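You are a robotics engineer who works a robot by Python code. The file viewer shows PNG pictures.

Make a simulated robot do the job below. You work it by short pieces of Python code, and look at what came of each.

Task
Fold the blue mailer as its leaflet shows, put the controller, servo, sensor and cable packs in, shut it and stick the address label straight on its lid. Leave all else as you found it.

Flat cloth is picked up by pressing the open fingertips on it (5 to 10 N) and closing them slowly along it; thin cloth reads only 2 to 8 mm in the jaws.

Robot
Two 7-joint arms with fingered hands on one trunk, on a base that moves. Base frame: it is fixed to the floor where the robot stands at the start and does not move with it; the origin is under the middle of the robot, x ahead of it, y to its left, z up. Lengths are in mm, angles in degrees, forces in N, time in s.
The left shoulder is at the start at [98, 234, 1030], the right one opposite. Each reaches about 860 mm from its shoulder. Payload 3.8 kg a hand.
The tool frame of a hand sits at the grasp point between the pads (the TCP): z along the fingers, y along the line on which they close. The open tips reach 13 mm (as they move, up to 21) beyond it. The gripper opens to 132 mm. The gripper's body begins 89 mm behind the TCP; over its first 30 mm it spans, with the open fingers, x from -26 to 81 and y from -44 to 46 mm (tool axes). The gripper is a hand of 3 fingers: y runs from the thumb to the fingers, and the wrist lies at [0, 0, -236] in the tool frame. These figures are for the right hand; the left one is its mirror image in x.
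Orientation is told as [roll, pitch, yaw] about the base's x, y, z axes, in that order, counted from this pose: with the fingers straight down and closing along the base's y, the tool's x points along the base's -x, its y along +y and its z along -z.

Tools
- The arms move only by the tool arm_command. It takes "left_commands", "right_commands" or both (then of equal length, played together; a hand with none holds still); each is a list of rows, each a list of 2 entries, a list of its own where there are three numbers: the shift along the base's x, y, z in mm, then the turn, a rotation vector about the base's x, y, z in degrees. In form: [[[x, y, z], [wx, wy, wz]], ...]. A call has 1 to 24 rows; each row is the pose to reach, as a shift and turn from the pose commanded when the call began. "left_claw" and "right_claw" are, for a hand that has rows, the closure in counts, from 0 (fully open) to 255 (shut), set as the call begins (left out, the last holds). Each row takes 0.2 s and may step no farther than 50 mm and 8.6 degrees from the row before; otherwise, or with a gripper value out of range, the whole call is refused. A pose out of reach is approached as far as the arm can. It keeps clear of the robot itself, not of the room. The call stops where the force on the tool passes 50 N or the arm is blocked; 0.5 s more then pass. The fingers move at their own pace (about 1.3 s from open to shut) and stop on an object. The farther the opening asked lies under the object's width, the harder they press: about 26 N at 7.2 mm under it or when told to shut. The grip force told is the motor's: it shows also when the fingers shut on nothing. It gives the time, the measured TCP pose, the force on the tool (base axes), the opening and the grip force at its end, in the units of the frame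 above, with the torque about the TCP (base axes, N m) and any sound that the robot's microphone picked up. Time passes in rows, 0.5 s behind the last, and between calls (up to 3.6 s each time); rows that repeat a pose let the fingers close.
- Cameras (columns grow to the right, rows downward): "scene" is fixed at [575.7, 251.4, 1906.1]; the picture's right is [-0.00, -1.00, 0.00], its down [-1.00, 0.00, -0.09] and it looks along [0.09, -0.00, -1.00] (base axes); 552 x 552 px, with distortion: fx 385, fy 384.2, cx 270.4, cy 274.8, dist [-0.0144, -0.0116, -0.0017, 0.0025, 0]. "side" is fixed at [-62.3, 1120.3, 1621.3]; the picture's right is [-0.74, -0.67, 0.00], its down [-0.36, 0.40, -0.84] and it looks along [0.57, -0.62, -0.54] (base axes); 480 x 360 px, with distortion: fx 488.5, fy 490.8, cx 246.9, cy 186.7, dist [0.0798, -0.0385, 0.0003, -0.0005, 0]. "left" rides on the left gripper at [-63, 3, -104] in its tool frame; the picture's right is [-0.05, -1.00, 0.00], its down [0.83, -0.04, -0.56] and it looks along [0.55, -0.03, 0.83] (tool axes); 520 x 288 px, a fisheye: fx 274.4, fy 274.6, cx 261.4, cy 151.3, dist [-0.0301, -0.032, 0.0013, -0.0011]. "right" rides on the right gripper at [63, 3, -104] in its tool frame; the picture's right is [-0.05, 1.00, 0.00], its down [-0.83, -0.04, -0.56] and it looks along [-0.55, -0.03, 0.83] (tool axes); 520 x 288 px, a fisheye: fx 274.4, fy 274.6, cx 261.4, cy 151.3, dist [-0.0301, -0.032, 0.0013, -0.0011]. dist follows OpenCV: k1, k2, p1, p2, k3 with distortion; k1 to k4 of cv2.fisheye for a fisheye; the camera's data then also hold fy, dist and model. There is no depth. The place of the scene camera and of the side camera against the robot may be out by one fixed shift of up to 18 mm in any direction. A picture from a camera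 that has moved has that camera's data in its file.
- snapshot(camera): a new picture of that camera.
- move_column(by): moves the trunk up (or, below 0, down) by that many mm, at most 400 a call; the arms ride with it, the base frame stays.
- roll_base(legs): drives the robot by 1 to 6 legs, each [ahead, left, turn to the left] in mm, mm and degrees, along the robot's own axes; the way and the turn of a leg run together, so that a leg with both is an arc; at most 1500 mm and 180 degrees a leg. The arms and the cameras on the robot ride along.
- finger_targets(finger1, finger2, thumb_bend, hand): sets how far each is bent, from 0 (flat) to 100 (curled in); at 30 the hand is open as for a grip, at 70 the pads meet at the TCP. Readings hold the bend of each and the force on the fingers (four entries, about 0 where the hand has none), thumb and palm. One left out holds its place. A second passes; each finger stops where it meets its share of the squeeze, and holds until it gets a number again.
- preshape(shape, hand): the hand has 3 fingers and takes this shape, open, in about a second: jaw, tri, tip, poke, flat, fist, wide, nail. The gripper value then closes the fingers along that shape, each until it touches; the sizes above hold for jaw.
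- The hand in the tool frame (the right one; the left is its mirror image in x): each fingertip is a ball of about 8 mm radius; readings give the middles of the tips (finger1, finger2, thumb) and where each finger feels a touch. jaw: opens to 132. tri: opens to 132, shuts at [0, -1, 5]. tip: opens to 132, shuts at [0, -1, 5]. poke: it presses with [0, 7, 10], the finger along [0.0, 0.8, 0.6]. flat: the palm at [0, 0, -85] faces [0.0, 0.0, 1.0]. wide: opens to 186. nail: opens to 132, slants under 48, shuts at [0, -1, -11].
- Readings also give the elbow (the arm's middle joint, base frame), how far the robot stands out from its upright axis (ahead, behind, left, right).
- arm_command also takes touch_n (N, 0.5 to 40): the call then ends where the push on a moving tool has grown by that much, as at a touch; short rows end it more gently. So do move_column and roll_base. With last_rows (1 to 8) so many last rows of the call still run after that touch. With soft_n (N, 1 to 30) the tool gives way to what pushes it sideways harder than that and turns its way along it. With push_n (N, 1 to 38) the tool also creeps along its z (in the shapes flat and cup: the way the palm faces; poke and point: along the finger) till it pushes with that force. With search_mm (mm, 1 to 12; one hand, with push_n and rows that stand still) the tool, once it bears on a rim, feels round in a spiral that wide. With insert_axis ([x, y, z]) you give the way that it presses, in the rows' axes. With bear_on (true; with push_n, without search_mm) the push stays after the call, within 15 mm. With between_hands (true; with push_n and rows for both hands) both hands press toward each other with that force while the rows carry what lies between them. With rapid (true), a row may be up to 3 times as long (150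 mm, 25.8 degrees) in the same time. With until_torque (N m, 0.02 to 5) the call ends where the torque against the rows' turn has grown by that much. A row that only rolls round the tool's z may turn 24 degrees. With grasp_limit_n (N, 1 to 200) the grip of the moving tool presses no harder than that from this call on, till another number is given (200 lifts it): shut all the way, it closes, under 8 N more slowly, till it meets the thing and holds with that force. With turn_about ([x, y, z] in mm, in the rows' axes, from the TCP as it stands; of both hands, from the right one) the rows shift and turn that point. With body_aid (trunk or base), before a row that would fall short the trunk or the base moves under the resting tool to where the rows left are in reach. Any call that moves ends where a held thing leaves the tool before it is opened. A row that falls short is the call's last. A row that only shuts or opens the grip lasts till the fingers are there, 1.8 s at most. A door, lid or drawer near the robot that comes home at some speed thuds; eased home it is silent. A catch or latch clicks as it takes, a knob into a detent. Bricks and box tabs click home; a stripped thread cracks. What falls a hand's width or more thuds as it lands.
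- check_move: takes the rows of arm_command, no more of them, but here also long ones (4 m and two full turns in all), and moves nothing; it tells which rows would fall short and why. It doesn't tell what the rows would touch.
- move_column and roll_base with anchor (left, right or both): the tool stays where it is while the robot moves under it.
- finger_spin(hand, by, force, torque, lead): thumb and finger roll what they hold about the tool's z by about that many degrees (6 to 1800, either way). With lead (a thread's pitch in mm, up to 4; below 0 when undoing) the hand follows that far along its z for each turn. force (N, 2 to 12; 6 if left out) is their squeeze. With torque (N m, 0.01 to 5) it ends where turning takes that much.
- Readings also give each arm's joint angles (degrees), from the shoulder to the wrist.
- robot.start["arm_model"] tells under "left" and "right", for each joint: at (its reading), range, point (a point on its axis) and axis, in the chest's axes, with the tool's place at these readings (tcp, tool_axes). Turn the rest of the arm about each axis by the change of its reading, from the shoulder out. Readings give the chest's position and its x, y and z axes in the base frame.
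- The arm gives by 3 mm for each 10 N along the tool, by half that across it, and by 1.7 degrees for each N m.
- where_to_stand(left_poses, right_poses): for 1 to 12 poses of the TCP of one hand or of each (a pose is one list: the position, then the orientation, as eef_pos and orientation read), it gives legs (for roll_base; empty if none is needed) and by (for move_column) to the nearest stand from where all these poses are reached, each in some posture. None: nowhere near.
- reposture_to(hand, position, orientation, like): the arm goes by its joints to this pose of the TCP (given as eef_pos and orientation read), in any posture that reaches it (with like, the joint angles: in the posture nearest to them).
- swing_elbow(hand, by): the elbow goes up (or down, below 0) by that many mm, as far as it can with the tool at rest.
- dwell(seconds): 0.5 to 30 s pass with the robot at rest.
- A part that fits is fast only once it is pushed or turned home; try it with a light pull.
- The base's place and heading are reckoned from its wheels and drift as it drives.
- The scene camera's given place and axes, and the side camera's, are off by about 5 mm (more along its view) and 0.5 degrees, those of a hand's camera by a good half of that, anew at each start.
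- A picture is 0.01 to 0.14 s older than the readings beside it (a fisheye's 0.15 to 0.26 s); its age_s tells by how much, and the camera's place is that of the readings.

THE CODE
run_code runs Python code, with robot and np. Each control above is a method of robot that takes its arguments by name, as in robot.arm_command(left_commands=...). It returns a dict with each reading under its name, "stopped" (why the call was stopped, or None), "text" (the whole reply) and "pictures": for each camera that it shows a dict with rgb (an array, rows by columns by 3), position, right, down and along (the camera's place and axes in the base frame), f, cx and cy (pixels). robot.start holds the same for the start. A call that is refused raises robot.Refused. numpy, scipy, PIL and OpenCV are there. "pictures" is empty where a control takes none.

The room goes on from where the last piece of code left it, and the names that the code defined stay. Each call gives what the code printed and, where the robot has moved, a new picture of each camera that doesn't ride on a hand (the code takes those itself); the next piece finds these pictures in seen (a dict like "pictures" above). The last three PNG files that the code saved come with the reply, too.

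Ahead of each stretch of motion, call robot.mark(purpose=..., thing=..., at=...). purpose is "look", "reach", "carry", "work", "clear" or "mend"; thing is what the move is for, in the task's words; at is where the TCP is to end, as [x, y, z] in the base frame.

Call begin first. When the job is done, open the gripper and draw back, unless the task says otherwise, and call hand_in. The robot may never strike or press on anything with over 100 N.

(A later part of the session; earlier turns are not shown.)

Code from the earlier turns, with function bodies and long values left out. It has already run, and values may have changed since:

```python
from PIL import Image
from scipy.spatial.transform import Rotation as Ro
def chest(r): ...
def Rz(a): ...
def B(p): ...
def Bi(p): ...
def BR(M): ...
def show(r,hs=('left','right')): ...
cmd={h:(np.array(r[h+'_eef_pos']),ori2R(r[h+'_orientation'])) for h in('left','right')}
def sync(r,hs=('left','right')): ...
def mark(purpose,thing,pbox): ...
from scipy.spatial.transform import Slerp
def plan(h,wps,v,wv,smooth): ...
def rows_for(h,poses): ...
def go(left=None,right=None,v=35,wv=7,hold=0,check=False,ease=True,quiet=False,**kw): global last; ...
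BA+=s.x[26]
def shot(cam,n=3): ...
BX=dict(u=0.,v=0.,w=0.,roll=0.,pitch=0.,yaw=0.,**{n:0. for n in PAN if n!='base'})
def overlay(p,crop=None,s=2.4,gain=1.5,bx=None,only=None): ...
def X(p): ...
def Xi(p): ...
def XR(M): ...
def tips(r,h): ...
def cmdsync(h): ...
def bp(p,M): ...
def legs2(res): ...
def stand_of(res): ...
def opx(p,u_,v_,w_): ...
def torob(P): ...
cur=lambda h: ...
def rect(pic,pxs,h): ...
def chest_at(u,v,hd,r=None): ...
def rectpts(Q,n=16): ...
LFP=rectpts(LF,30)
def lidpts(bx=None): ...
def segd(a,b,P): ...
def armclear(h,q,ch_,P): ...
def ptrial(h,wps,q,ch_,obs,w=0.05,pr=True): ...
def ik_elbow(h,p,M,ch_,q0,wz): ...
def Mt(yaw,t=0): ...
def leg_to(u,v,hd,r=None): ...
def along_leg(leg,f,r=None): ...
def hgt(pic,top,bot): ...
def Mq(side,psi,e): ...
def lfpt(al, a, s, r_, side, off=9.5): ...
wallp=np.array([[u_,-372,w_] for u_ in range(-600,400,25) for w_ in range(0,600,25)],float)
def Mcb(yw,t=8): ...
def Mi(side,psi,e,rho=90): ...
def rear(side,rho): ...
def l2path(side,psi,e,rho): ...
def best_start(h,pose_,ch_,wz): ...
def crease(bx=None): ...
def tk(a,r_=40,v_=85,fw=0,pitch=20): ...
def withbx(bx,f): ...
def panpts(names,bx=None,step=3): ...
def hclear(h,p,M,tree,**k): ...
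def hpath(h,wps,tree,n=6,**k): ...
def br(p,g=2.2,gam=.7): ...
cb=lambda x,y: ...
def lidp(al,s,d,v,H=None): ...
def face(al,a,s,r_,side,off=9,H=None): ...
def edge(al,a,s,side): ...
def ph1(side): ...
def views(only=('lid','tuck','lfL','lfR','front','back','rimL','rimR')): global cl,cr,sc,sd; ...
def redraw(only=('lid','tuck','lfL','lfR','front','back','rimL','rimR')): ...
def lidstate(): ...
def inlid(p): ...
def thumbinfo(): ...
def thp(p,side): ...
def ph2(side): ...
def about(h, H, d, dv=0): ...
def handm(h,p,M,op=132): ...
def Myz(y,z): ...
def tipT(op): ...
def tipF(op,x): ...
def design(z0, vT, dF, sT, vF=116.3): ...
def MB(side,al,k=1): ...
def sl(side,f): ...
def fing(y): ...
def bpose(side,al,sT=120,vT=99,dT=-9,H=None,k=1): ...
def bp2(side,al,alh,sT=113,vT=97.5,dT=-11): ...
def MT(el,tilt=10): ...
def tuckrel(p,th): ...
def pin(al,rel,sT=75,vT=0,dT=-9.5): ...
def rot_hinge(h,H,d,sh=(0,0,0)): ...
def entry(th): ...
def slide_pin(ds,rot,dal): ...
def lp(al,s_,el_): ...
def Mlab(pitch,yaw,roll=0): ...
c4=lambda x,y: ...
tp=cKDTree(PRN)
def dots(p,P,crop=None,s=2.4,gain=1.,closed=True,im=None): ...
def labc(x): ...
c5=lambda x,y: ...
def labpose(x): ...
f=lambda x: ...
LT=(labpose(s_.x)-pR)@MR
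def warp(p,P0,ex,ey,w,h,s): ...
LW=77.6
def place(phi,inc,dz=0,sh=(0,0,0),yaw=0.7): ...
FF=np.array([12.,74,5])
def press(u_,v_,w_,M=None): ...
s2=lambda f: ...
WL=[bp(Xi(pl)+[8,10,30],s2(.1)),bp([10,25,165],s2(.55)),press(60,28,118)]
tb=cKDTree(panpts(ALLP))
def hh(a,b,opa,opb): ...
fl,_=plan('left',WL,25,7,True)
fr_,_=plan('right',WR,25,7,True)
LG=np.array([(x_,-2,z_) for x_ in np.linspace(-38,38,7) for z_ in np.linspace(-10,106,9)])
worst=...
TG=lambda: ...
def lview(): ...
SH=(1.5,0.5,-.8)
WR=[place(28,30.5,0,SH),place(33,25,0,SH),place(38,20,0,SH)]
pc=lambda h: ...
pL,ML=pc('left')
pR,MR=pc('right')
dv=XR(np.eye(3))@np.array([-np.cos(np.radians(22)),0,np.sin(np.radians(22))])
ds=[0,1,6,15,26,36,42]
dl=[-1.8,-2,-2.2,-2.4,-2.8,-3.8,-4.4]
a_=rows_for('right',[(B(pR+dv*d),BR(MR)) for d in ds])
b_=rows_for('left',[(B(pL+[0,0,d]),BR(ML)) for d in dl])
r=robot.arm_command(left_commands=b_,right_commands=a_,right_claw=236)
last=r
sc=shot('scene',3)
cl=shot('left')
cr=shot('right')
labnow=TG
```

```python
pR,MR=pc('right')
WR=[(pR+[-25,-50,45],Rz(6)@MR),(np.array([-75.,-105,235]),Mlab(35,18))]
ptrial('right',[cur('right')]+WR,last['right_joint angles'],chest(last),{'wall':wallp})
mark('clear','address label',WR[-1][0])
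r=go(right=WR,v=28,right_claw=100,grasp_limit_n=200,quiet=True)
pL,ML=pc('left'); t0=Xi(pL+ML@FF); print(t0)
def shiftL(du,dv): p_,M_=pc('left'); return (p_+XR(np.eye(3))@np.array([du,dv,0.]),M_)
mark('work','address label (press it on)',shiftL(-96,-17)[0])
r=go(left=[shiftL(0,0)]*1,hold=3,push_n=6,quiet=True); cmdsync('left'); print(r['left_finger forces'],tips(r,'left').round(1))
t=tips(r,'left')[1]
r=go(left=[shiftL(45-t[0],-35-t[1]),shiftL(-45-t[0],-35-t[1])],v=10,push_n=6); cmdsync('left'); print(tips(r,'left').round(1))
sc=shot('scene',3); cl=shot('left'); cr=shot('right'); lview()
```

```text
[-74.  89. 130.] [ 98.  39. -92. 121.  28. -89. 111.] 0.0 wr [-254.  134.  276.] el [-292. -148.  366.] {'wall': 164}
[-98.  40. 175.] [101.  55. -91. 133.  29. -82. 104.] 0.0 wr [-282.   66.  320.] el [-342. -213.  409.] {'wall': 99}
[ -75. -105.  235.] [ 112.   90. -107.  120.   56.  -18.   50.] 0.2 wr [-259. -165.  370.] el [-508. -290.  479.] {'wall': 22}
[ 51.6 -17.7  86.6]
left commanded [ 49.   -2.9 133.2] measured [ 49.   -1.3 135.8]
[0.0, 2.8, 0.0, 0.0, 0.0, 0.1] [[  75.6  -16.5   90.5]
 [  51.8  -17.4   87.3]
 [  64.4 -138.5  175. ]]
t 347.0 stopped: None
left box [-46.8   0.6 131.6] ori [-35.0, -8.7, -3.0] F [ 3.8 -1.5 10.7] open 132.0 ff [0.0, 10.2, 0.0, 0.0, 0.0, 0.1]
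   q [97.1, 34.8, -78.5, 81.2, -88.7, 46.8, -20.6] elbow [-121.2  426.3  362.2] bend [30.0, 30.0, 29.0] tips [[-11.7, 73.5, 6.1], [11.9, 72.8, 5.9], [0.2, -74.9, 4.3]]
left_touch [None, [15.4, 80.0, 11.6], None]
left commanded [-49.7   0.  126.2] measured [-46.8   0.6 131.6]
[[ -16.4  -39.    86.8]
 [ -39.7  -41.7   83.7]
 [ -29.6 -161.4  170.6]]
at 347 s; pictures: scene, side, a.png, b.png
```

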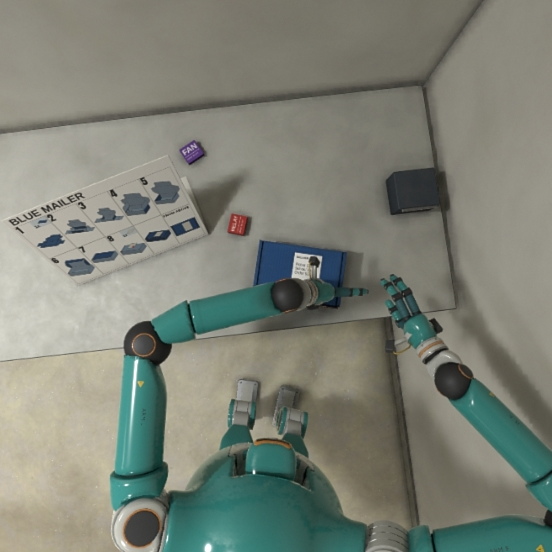

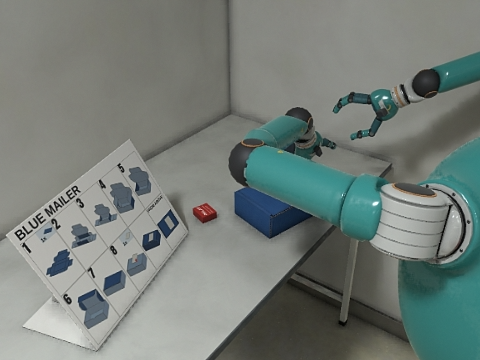

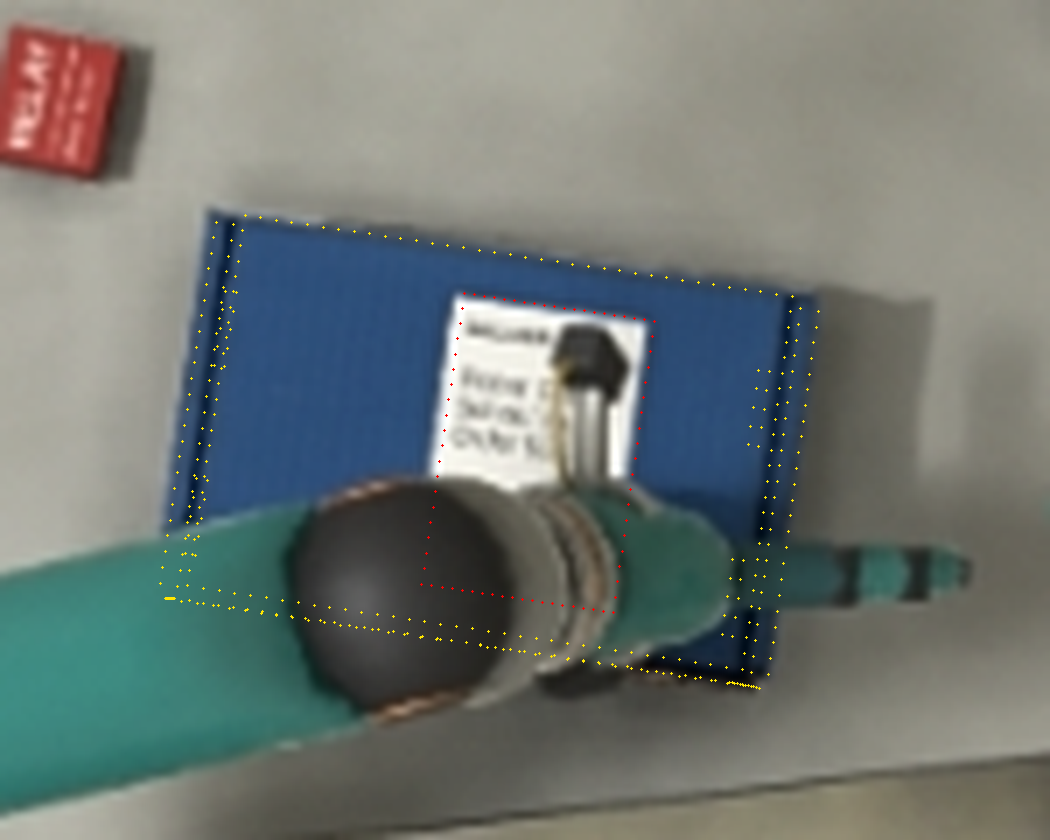

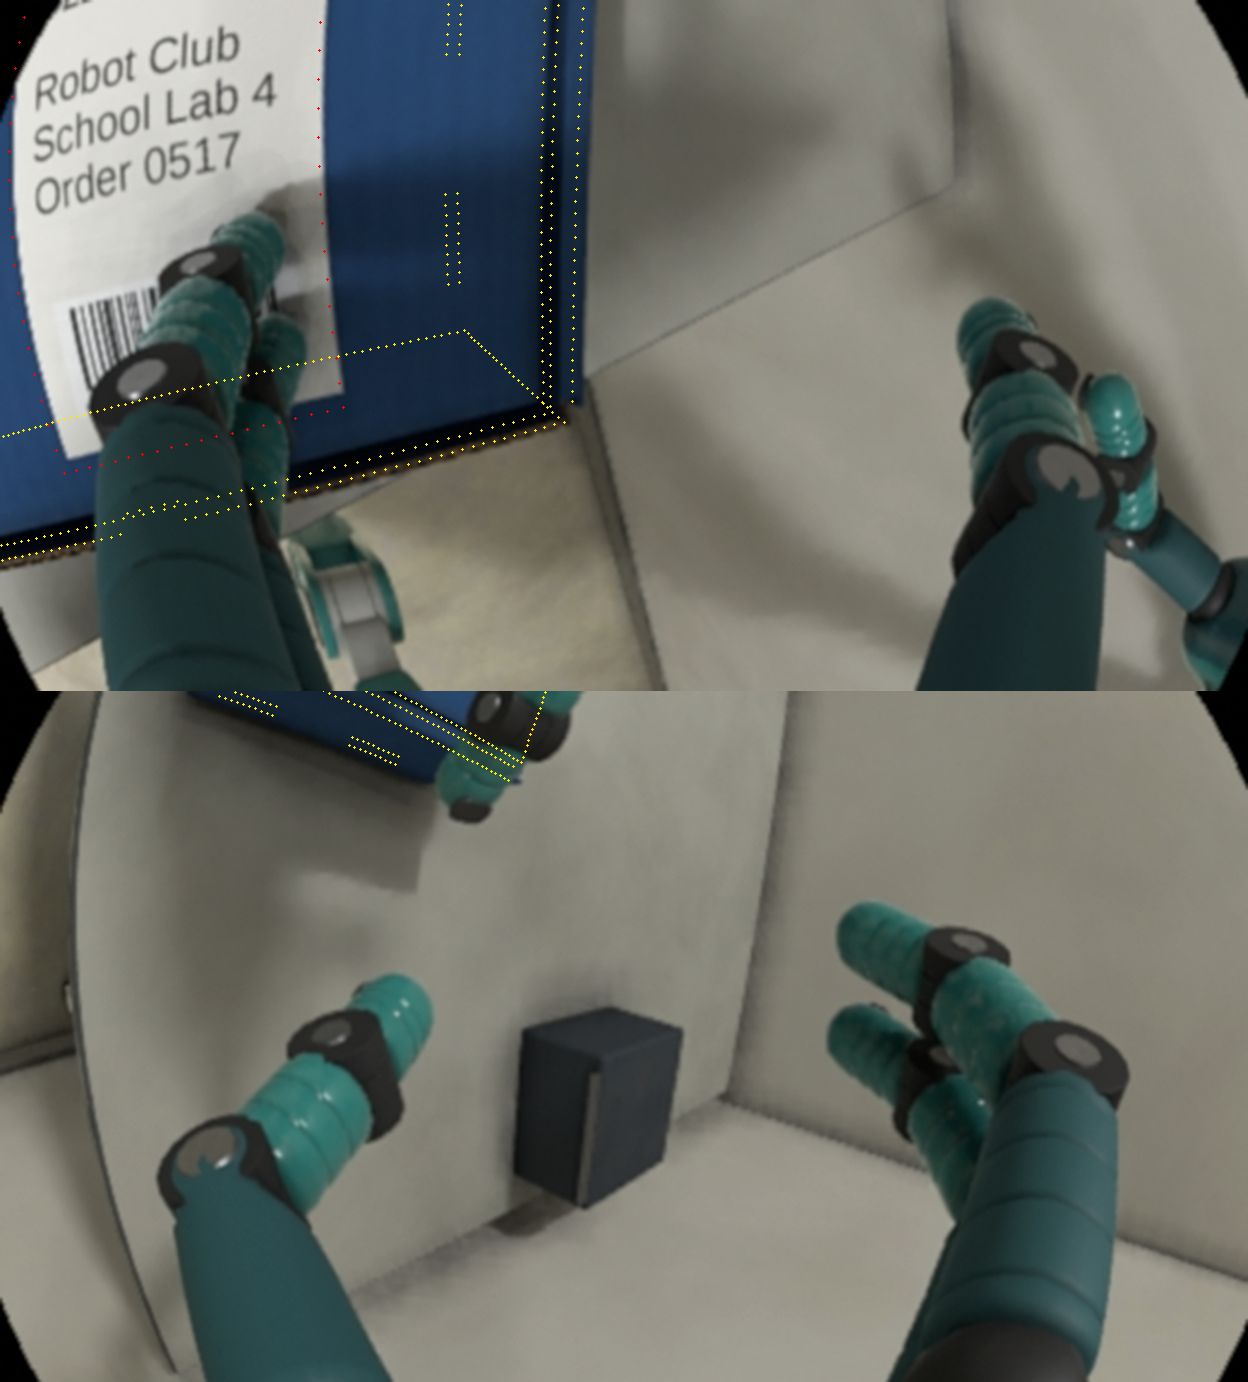

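```python
def shiftL(du,dv,dw=0): p_,M_=pc('left'); return (p_+XR(np.eye(3))@np.array([du,dv,dw]),M_)
t=tips(last,'left')[1]
wl=[shiftL(-2,36),shiftL(86,40,2.3),shiftL(86,26,2.3),shiftL(38,22,1.2)]
mark('work','address label (press it on)',wl[-1][0])
r=go(left=wl,v=13,push_n=6); cmdsync('left'); print(tips(r,'left').round(1))
pL,ML=pc('left')
wl=[(pL+[0,4,35],ML),(pL+[-25,110,110],ML),(pL+[-70,270,150],ML)]
ptrial('left',[cur('left')]+wl,last['left_joint angles'],chest(last),{'leaf':LFP})
sc=shot('scene',3); cl=shot('left'); cr=shot('right'); lview()
```

```text
t 350.7 stopped: None
left box [ -6.4  10.6 132.2] ori [-35.4, -8.3, -2.7] F [ 1.3 -1.6  5.5] open 131.1 ff [0.0, 5.6, 0.0, 0.1, 0.0, 0.1]
   q [95.3, 34.4, -75.5, 72.9, -83.2, 49.1, -31.4] elbow [-118.1  431.   354. ] bend [30.0, 33.0, 30.0] tips [[-12.3, 72.6, 5.1], [12.6, 69.9, 7.1], [0.2, -74.9, 4.3]]
left_touch [None, [16.4, 75.2, 14.5], None]
left commanded [ -7.4  11.9 128.4] measured [ -6.4  10.6 132.2]
[[  19.9  -19.4   88.2]
 [  -4.3  -25.3   84.6]
 [   7.3 -141.1  171.6]]
[ -6.  11. 132.] [ 95.  34. -75.  72. -83.  49. -31.] 0.0 wr [-12. 150. 323.] el [-120.  427.  354.] {'leaf': 304}
[ -7.  16. 163.] [ 98.  36. -74.  75. -82.  52. -30.] 0.0 wr [-13. 155. 354.] el [-118.  435.  372.] {'leaf': 312}
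[-32. 122. 238.] [ 99.  58. -70.  98. -78.  56. -25.] 0.0 wr [-38. 261. 429.] el [-128.  546.  417.] {'leaf': 314}
[-77. 282. 278.] [ 92.  88. -63. 118. -63.  58. -36.] 0.0 wr [-83. 421. 469.] el [-215.  689.  451.] {'leaf': 316}
at 351 s; pictures: scene, side, a.png, b.png
```

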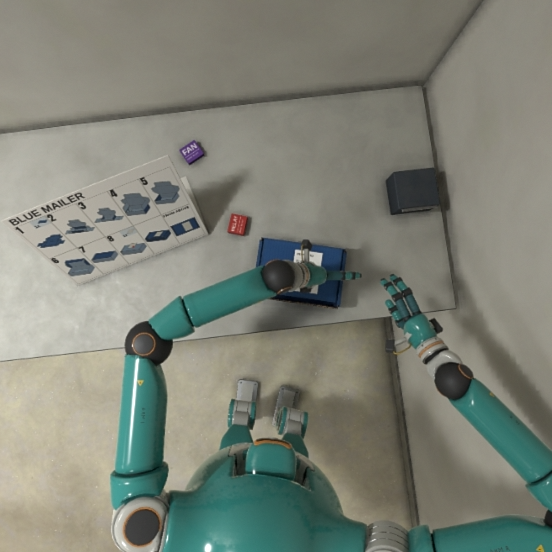

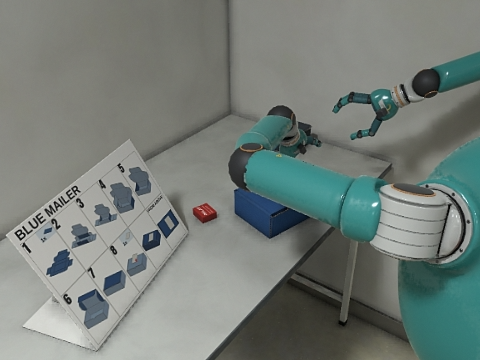

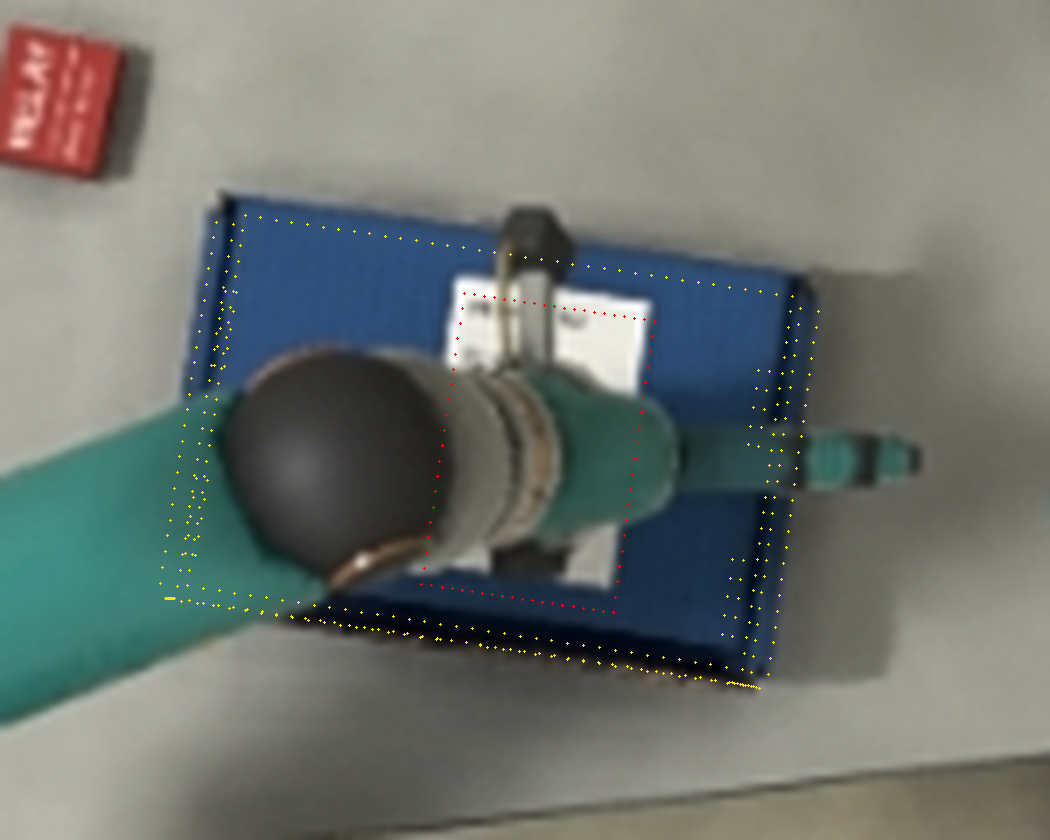

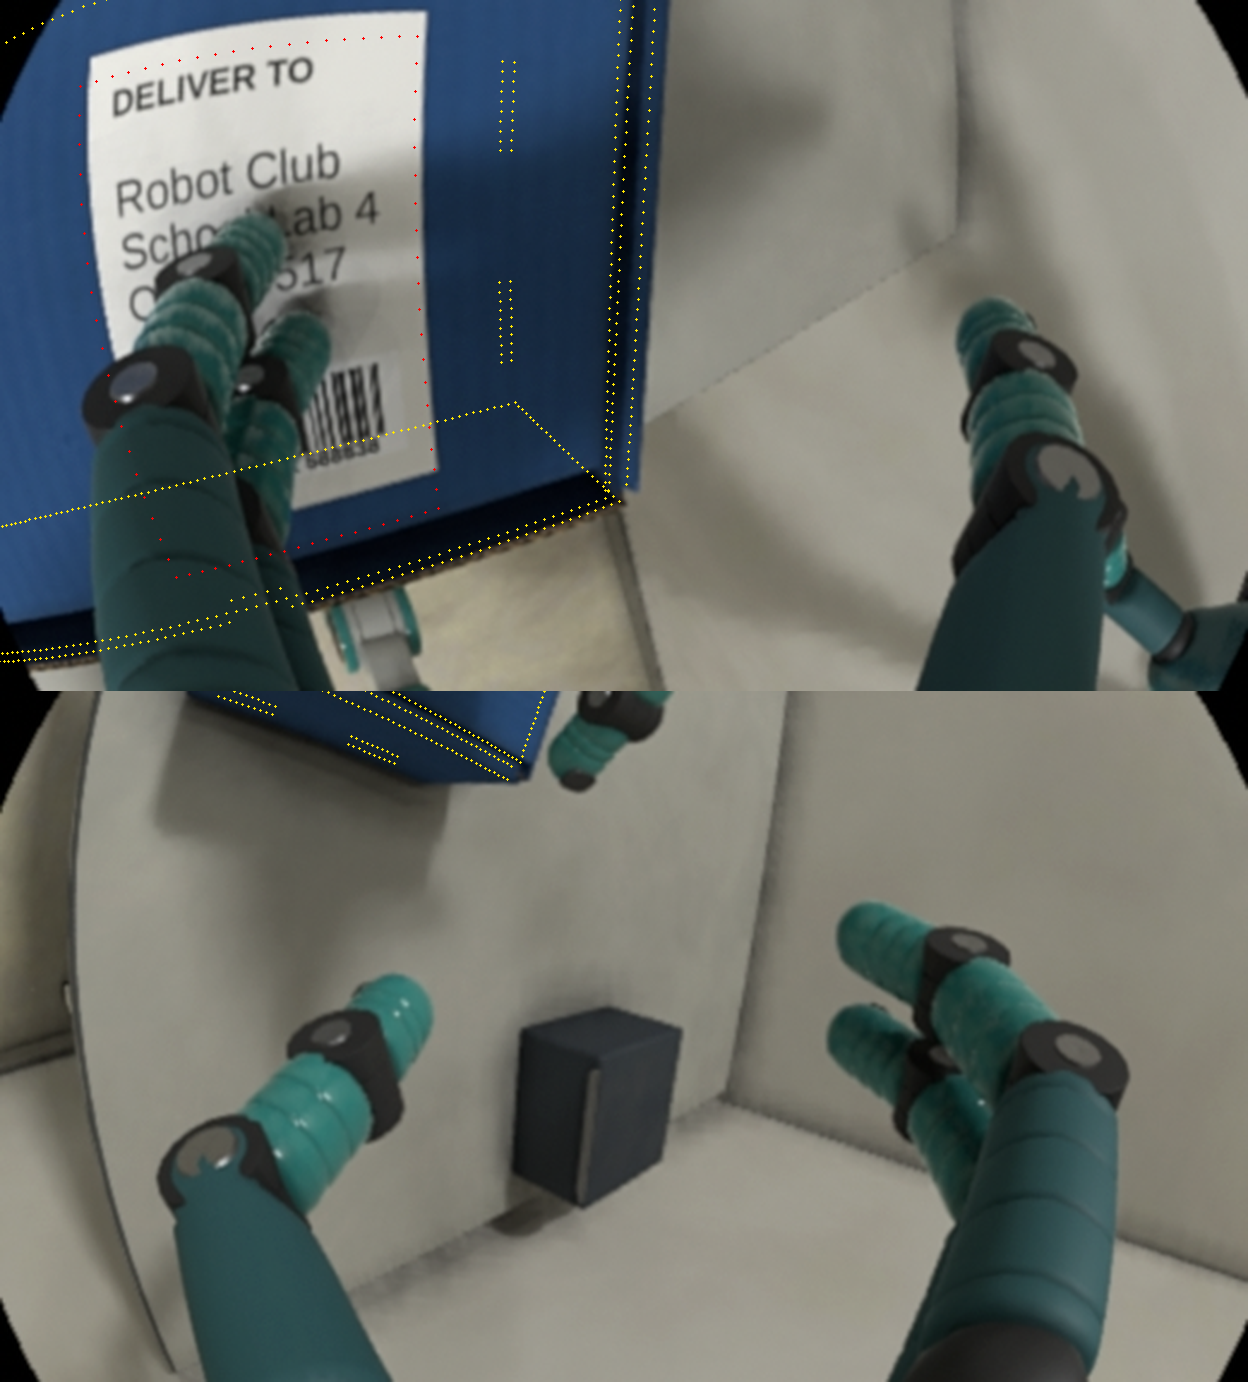

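```python
pL,ML=pc('left'); Mloc=Rz(-BX['yaw'])@ML; MS=MT(0,8); S_=Slerp([0,1],Ro.from_matrix([Mloc,MS])); s2=lambda f:S_(f).as_matrix()
wl=[(pL+[0,5,22],ML),bp([6,-15,150],s2(.45)),bp([2,42,100],MS)]
hpath('left',wl,tb,op=150)
ptrial('left',[cur('left')]+wl+[bp([2,42,60],MS)],last['left_joint angles'],chest(last),{'leaf':LFP})
fl,_=plan('left',wl,25,7,True); print(min(min(hh((Bi(fl(f_)[0]),Rz(-BA)@fl(f_)[1]),cur('right'),160,80).values()) for f_ in np.linspace(0,1,15)))
mark('mend','blue mailer (set the back wall upright)',wl[-1][0])
r=go(left=wl[:1],v=12,quiet=True,ease=False)
r=go(left=wl[1:],v=22,wv=7,left_claw=0)
print(tips(r,'left').round(1))
BX.update(back=84,lid=98); sc=shot('scene',3); cl=shot('left'); cr=shot('right'); lview()
```

```text
left [  6. -15. 150.] {'f1': 27, 'f1t': 14, 'f2': 23, 'f2t': 10, 'th': 102, 'tht': 92, 'palm': 119, 'cam': 146}
left [  2.  42. 100.] {'f1': 18, 'f1t': 7, 'f2': 21, 'f2t': 10, 'th': 23, 'tht': 12, 'palm': 100, 'cam': 102}
[ -6.  11. 132.] [ 95.  34. -75.  72. -83.  49. -31.] 0.0 wr [-12. 150. 323.] el [-120.  427.  354.] {'leaf': 304}
[ -7.  17. 150.] [ 97.  36. -75.  75. -83.  50. -30.] 0.0 wr [-13. 156. 341.] el [-118.  435.  365.] {'leaf': 308}
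[  9.  71. 150.] [103.  39. -81.  77. -85.  60.  14.] 0.0 wr [-14. 162. 367.] el [-117.  441.  401.] {'leaf': 306}
[ 20. 127. 100.] [103.  34. -87.  62. -77.  73.  49.] 0.0 wr [ 28. 159. 334.] el [-120.  413.  388.] {'leaf': 252}
[ 20. 127.  60.] [ 99.  32. -88.  60. -79.  70.  48.] 0.0 wr [ 28. 159. 294.] el [-122.  408.  365.] {'leaf': 236}
65
t 355.1 stopped: None
left box [ 20.1 127.6  99.5] ori [-0.1, 8.2, 81.7] F [ 0.7 -0.5  0.8] open 185.9 ff [0.0, 0.1, 0.0, 0.0, 0.1, 0.0]
   q [102.0, 34.2, -85.6, 63.0, -77.9, 72.9, 49.9] elbow [-118.7  417.9  386. ] bend [2.0, 2.0, 0.0] tips [[-12.4, 101.8, -11.7], [12.2, 101.2, -12.0], [0.5, -102.1, -16.7]]
[[-99.4  56.2 109.1]
 [-98.7  31.8 112.9]
 [104.5  44.9 116.3]]
at 355 s; pictures: scene, side, a.png, b.png
```

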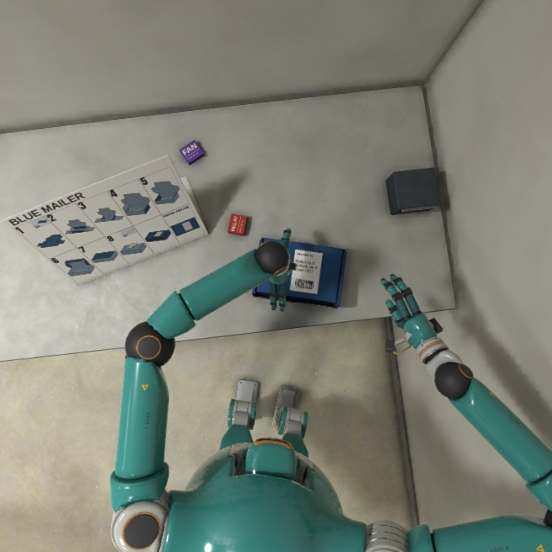

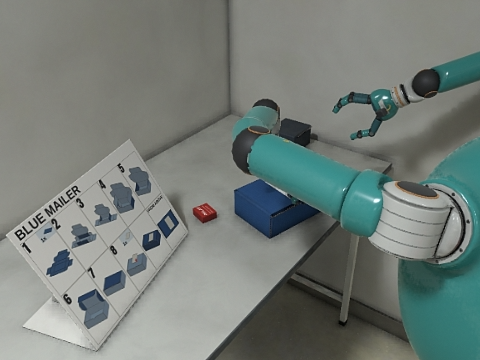

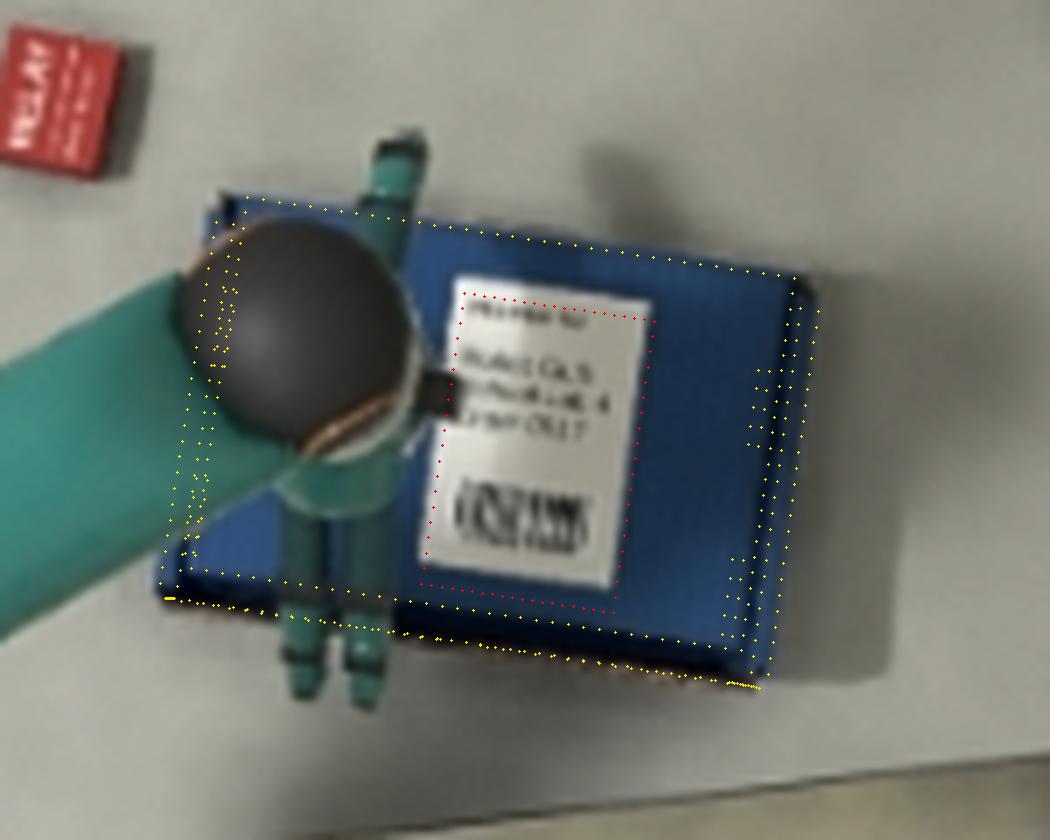

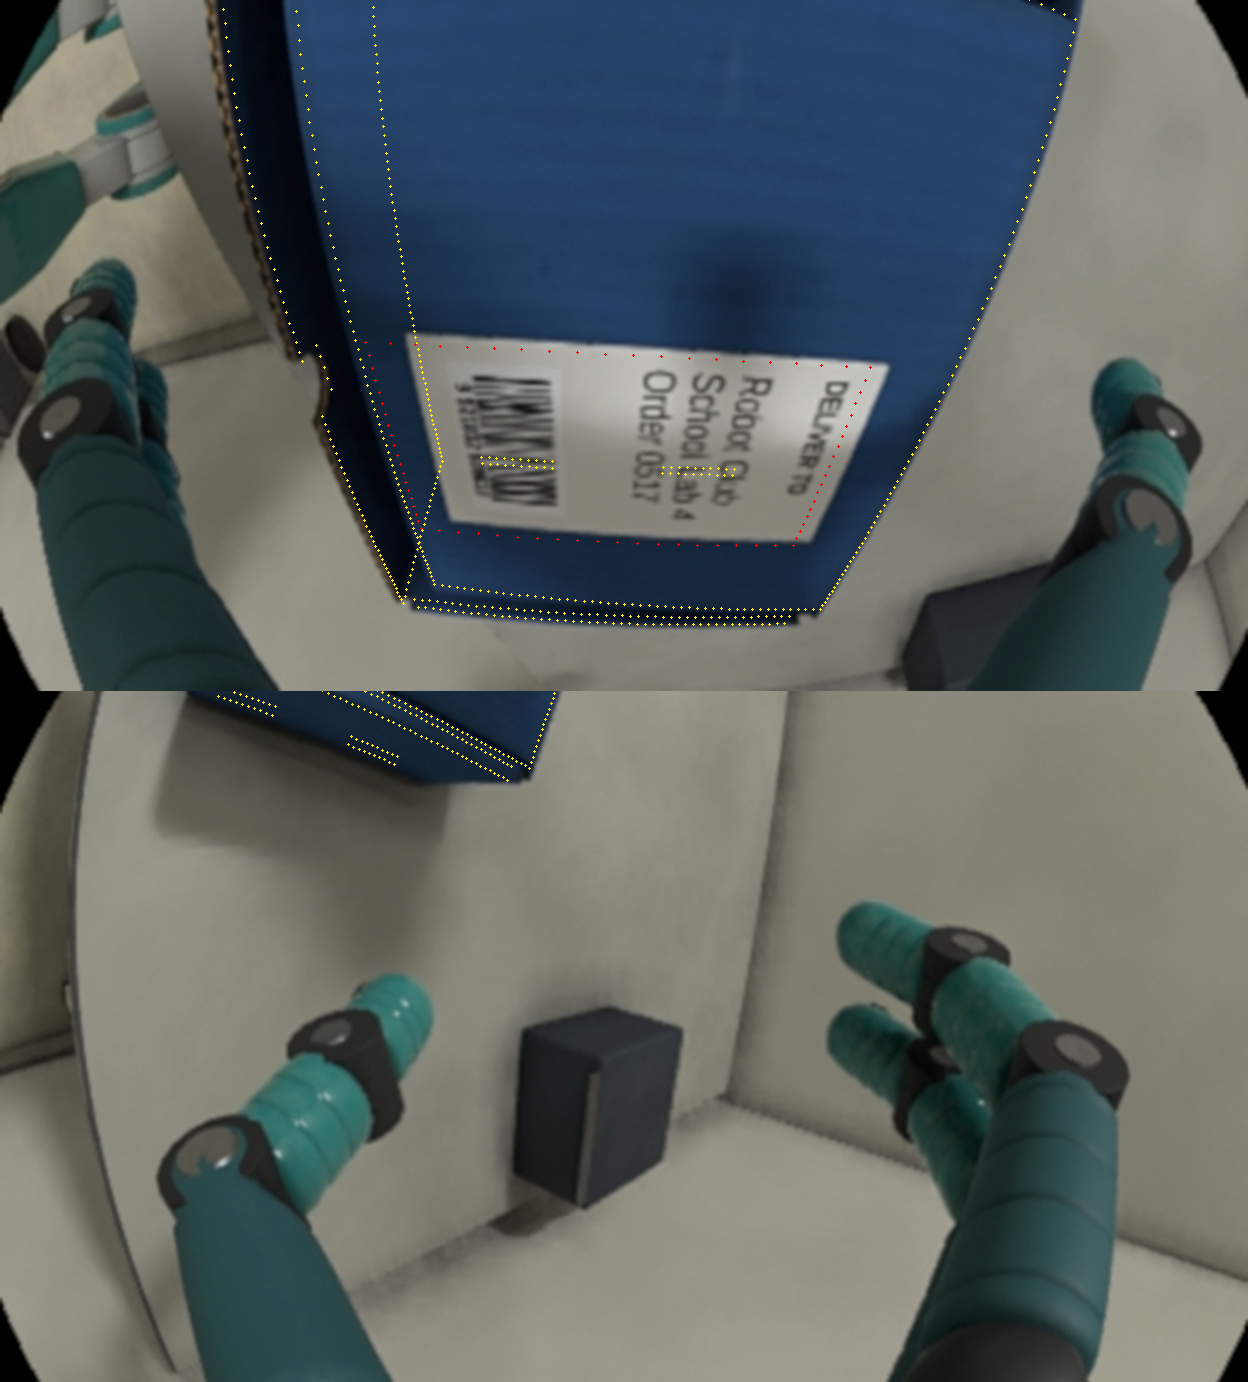

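```python
G=bp([1,42,61],MS)
mark('mend','blue mailer (set the back wall upright)',G[0])
r=go(left=[G],v=9,touch_n=5,quiet=True); print(r['stopped'],tips(r,'left').round(1))
if not r['stopped']:
    r=go(left=[G],hold=3,left_claw=60,grasp_limit_n=12); print(tips(r,'left').round(1))
BX.update(back=90,lid=92,front=90); sc=shot('scene',3); cl=shot('left'); cr=shot('right'); lview()
```

```text
None [[-99.5  56.8  70.1]
 [-98.8  32.5  73.9]
 [104.4  45.2  77.3]]
t 358.9 stopped: None
left box [ 20.1 128.5  62.1] ori [-0.5, 8.4, 81.7] F [0.3 0.2 3.6] open 164.1 ff [3.0, 4.0, 0.0, 0.0, 7.3, 0.1]
   q [99.0, 32.4, -86.6, 61.2, -79.8, 69.5, 49.1] elbow [-118.6  411.   363.6] bend [19.0, 19.0, 8.0] tips [[-11.4, 86.9, -3.8], [12.6, 86.1, -2.8], [0.4, -85.7, -3.0]]
left_touch [[-11.9, 78.3, -16.1], [10.4, 78.0, -13.3], [-0.6, -77.8, -12.9]]
[[-84.7  54.9  63.4]
 [-83.9  31.   66. ]
 [ 87.9  43.9  65.9]]
at 359 s; pictures: scene, side, a.png, b.png
```

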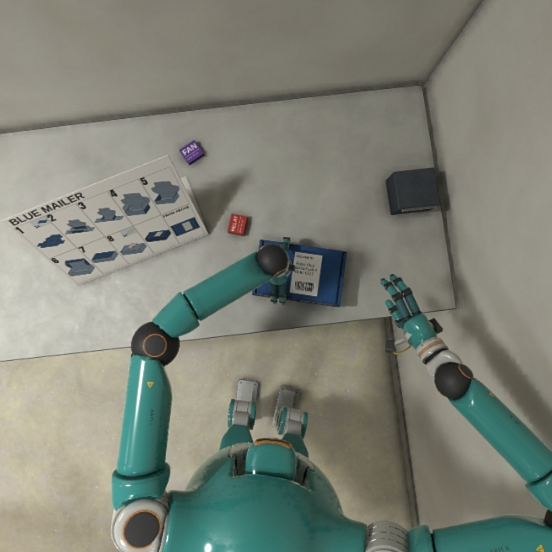

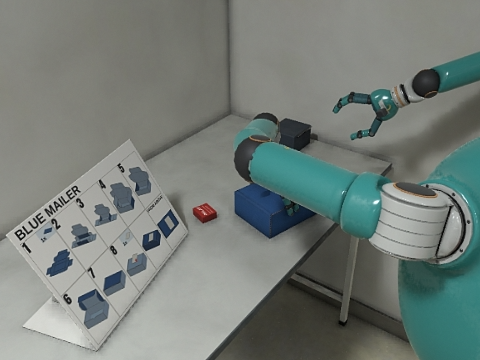

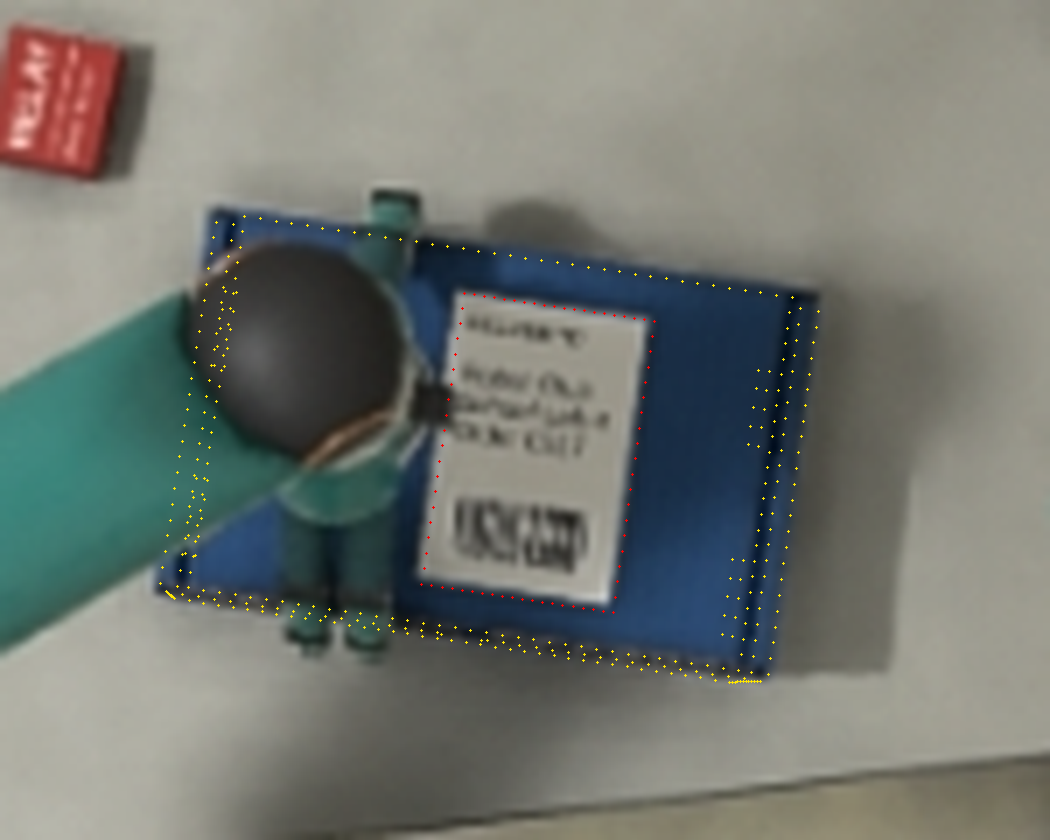

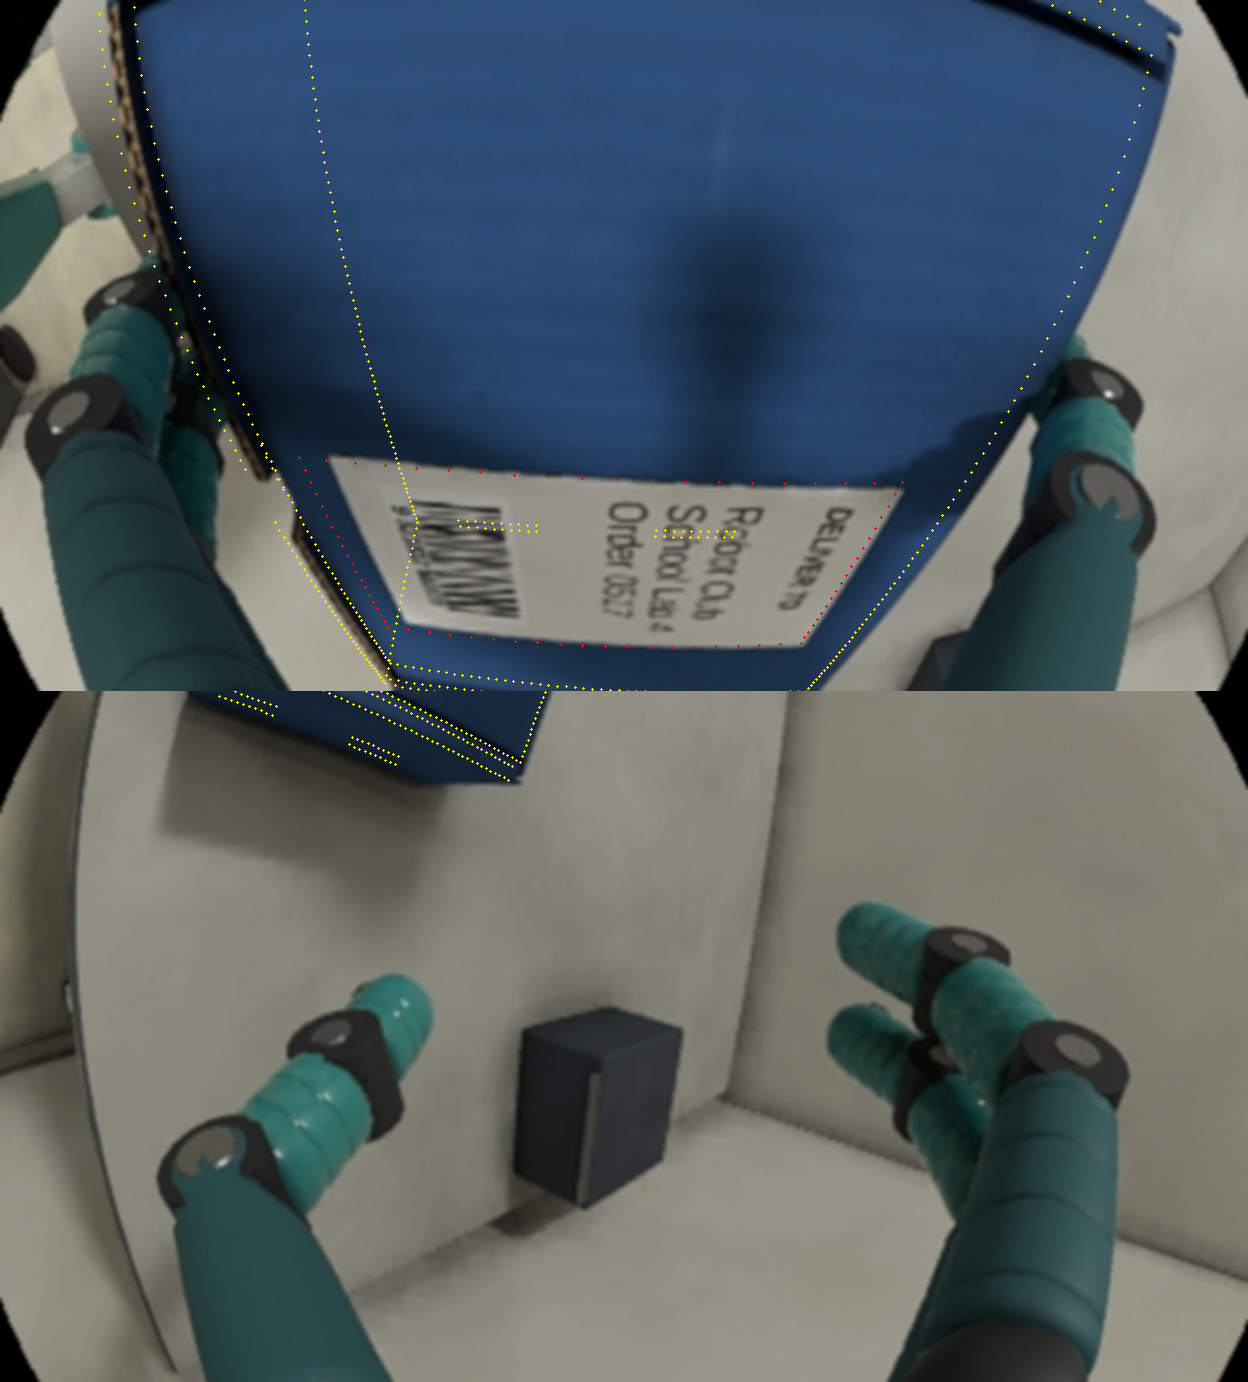

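```python
up=bp([1,46,120],MS)
mark('clear','blue mailer',up[0])
pL,ML=pc('left')
ds=[0,0,5,18,36,52,59]
r=robot.arm_command(left_commands=rows_for('left',[(B(pL+(up[0]-pL)*d/59),BR(ML)) for d in ds]),left_claw=0,grasp_limit_n=200); last=r; cmd['left']=(B(up[0]),BR(ML))
if r['stopped']: sync(r,['left'])
show(r,['left'])
sc=shot('scene',3); sd=shot('side'); cl=shot('left'); cr=shot('right'); lview()
```

```text
t 362.1 stopped: None
left box [ 20.5 131.3 120.3] ori [0.0, 8.4, 81.8] F [-0.4 -0.9 -0.1] open 185.2 ff [0.0, 0.0, 0.1, 0.1, 0.0, 0.0]
   q [103.4, 35.7, -84.6, 64.1, -77.2, 74.8, 50.1] elbow [-118.9  421.1  397.1] bend [2.0, 2.0, 0.0] tips [[-11.9, 102.4, -12.9], [11.8, 101.8, -13.1], [-0.2, -102.6, -15.1]]
at 362 s; pictures: scene, side, a.png, b.png
```

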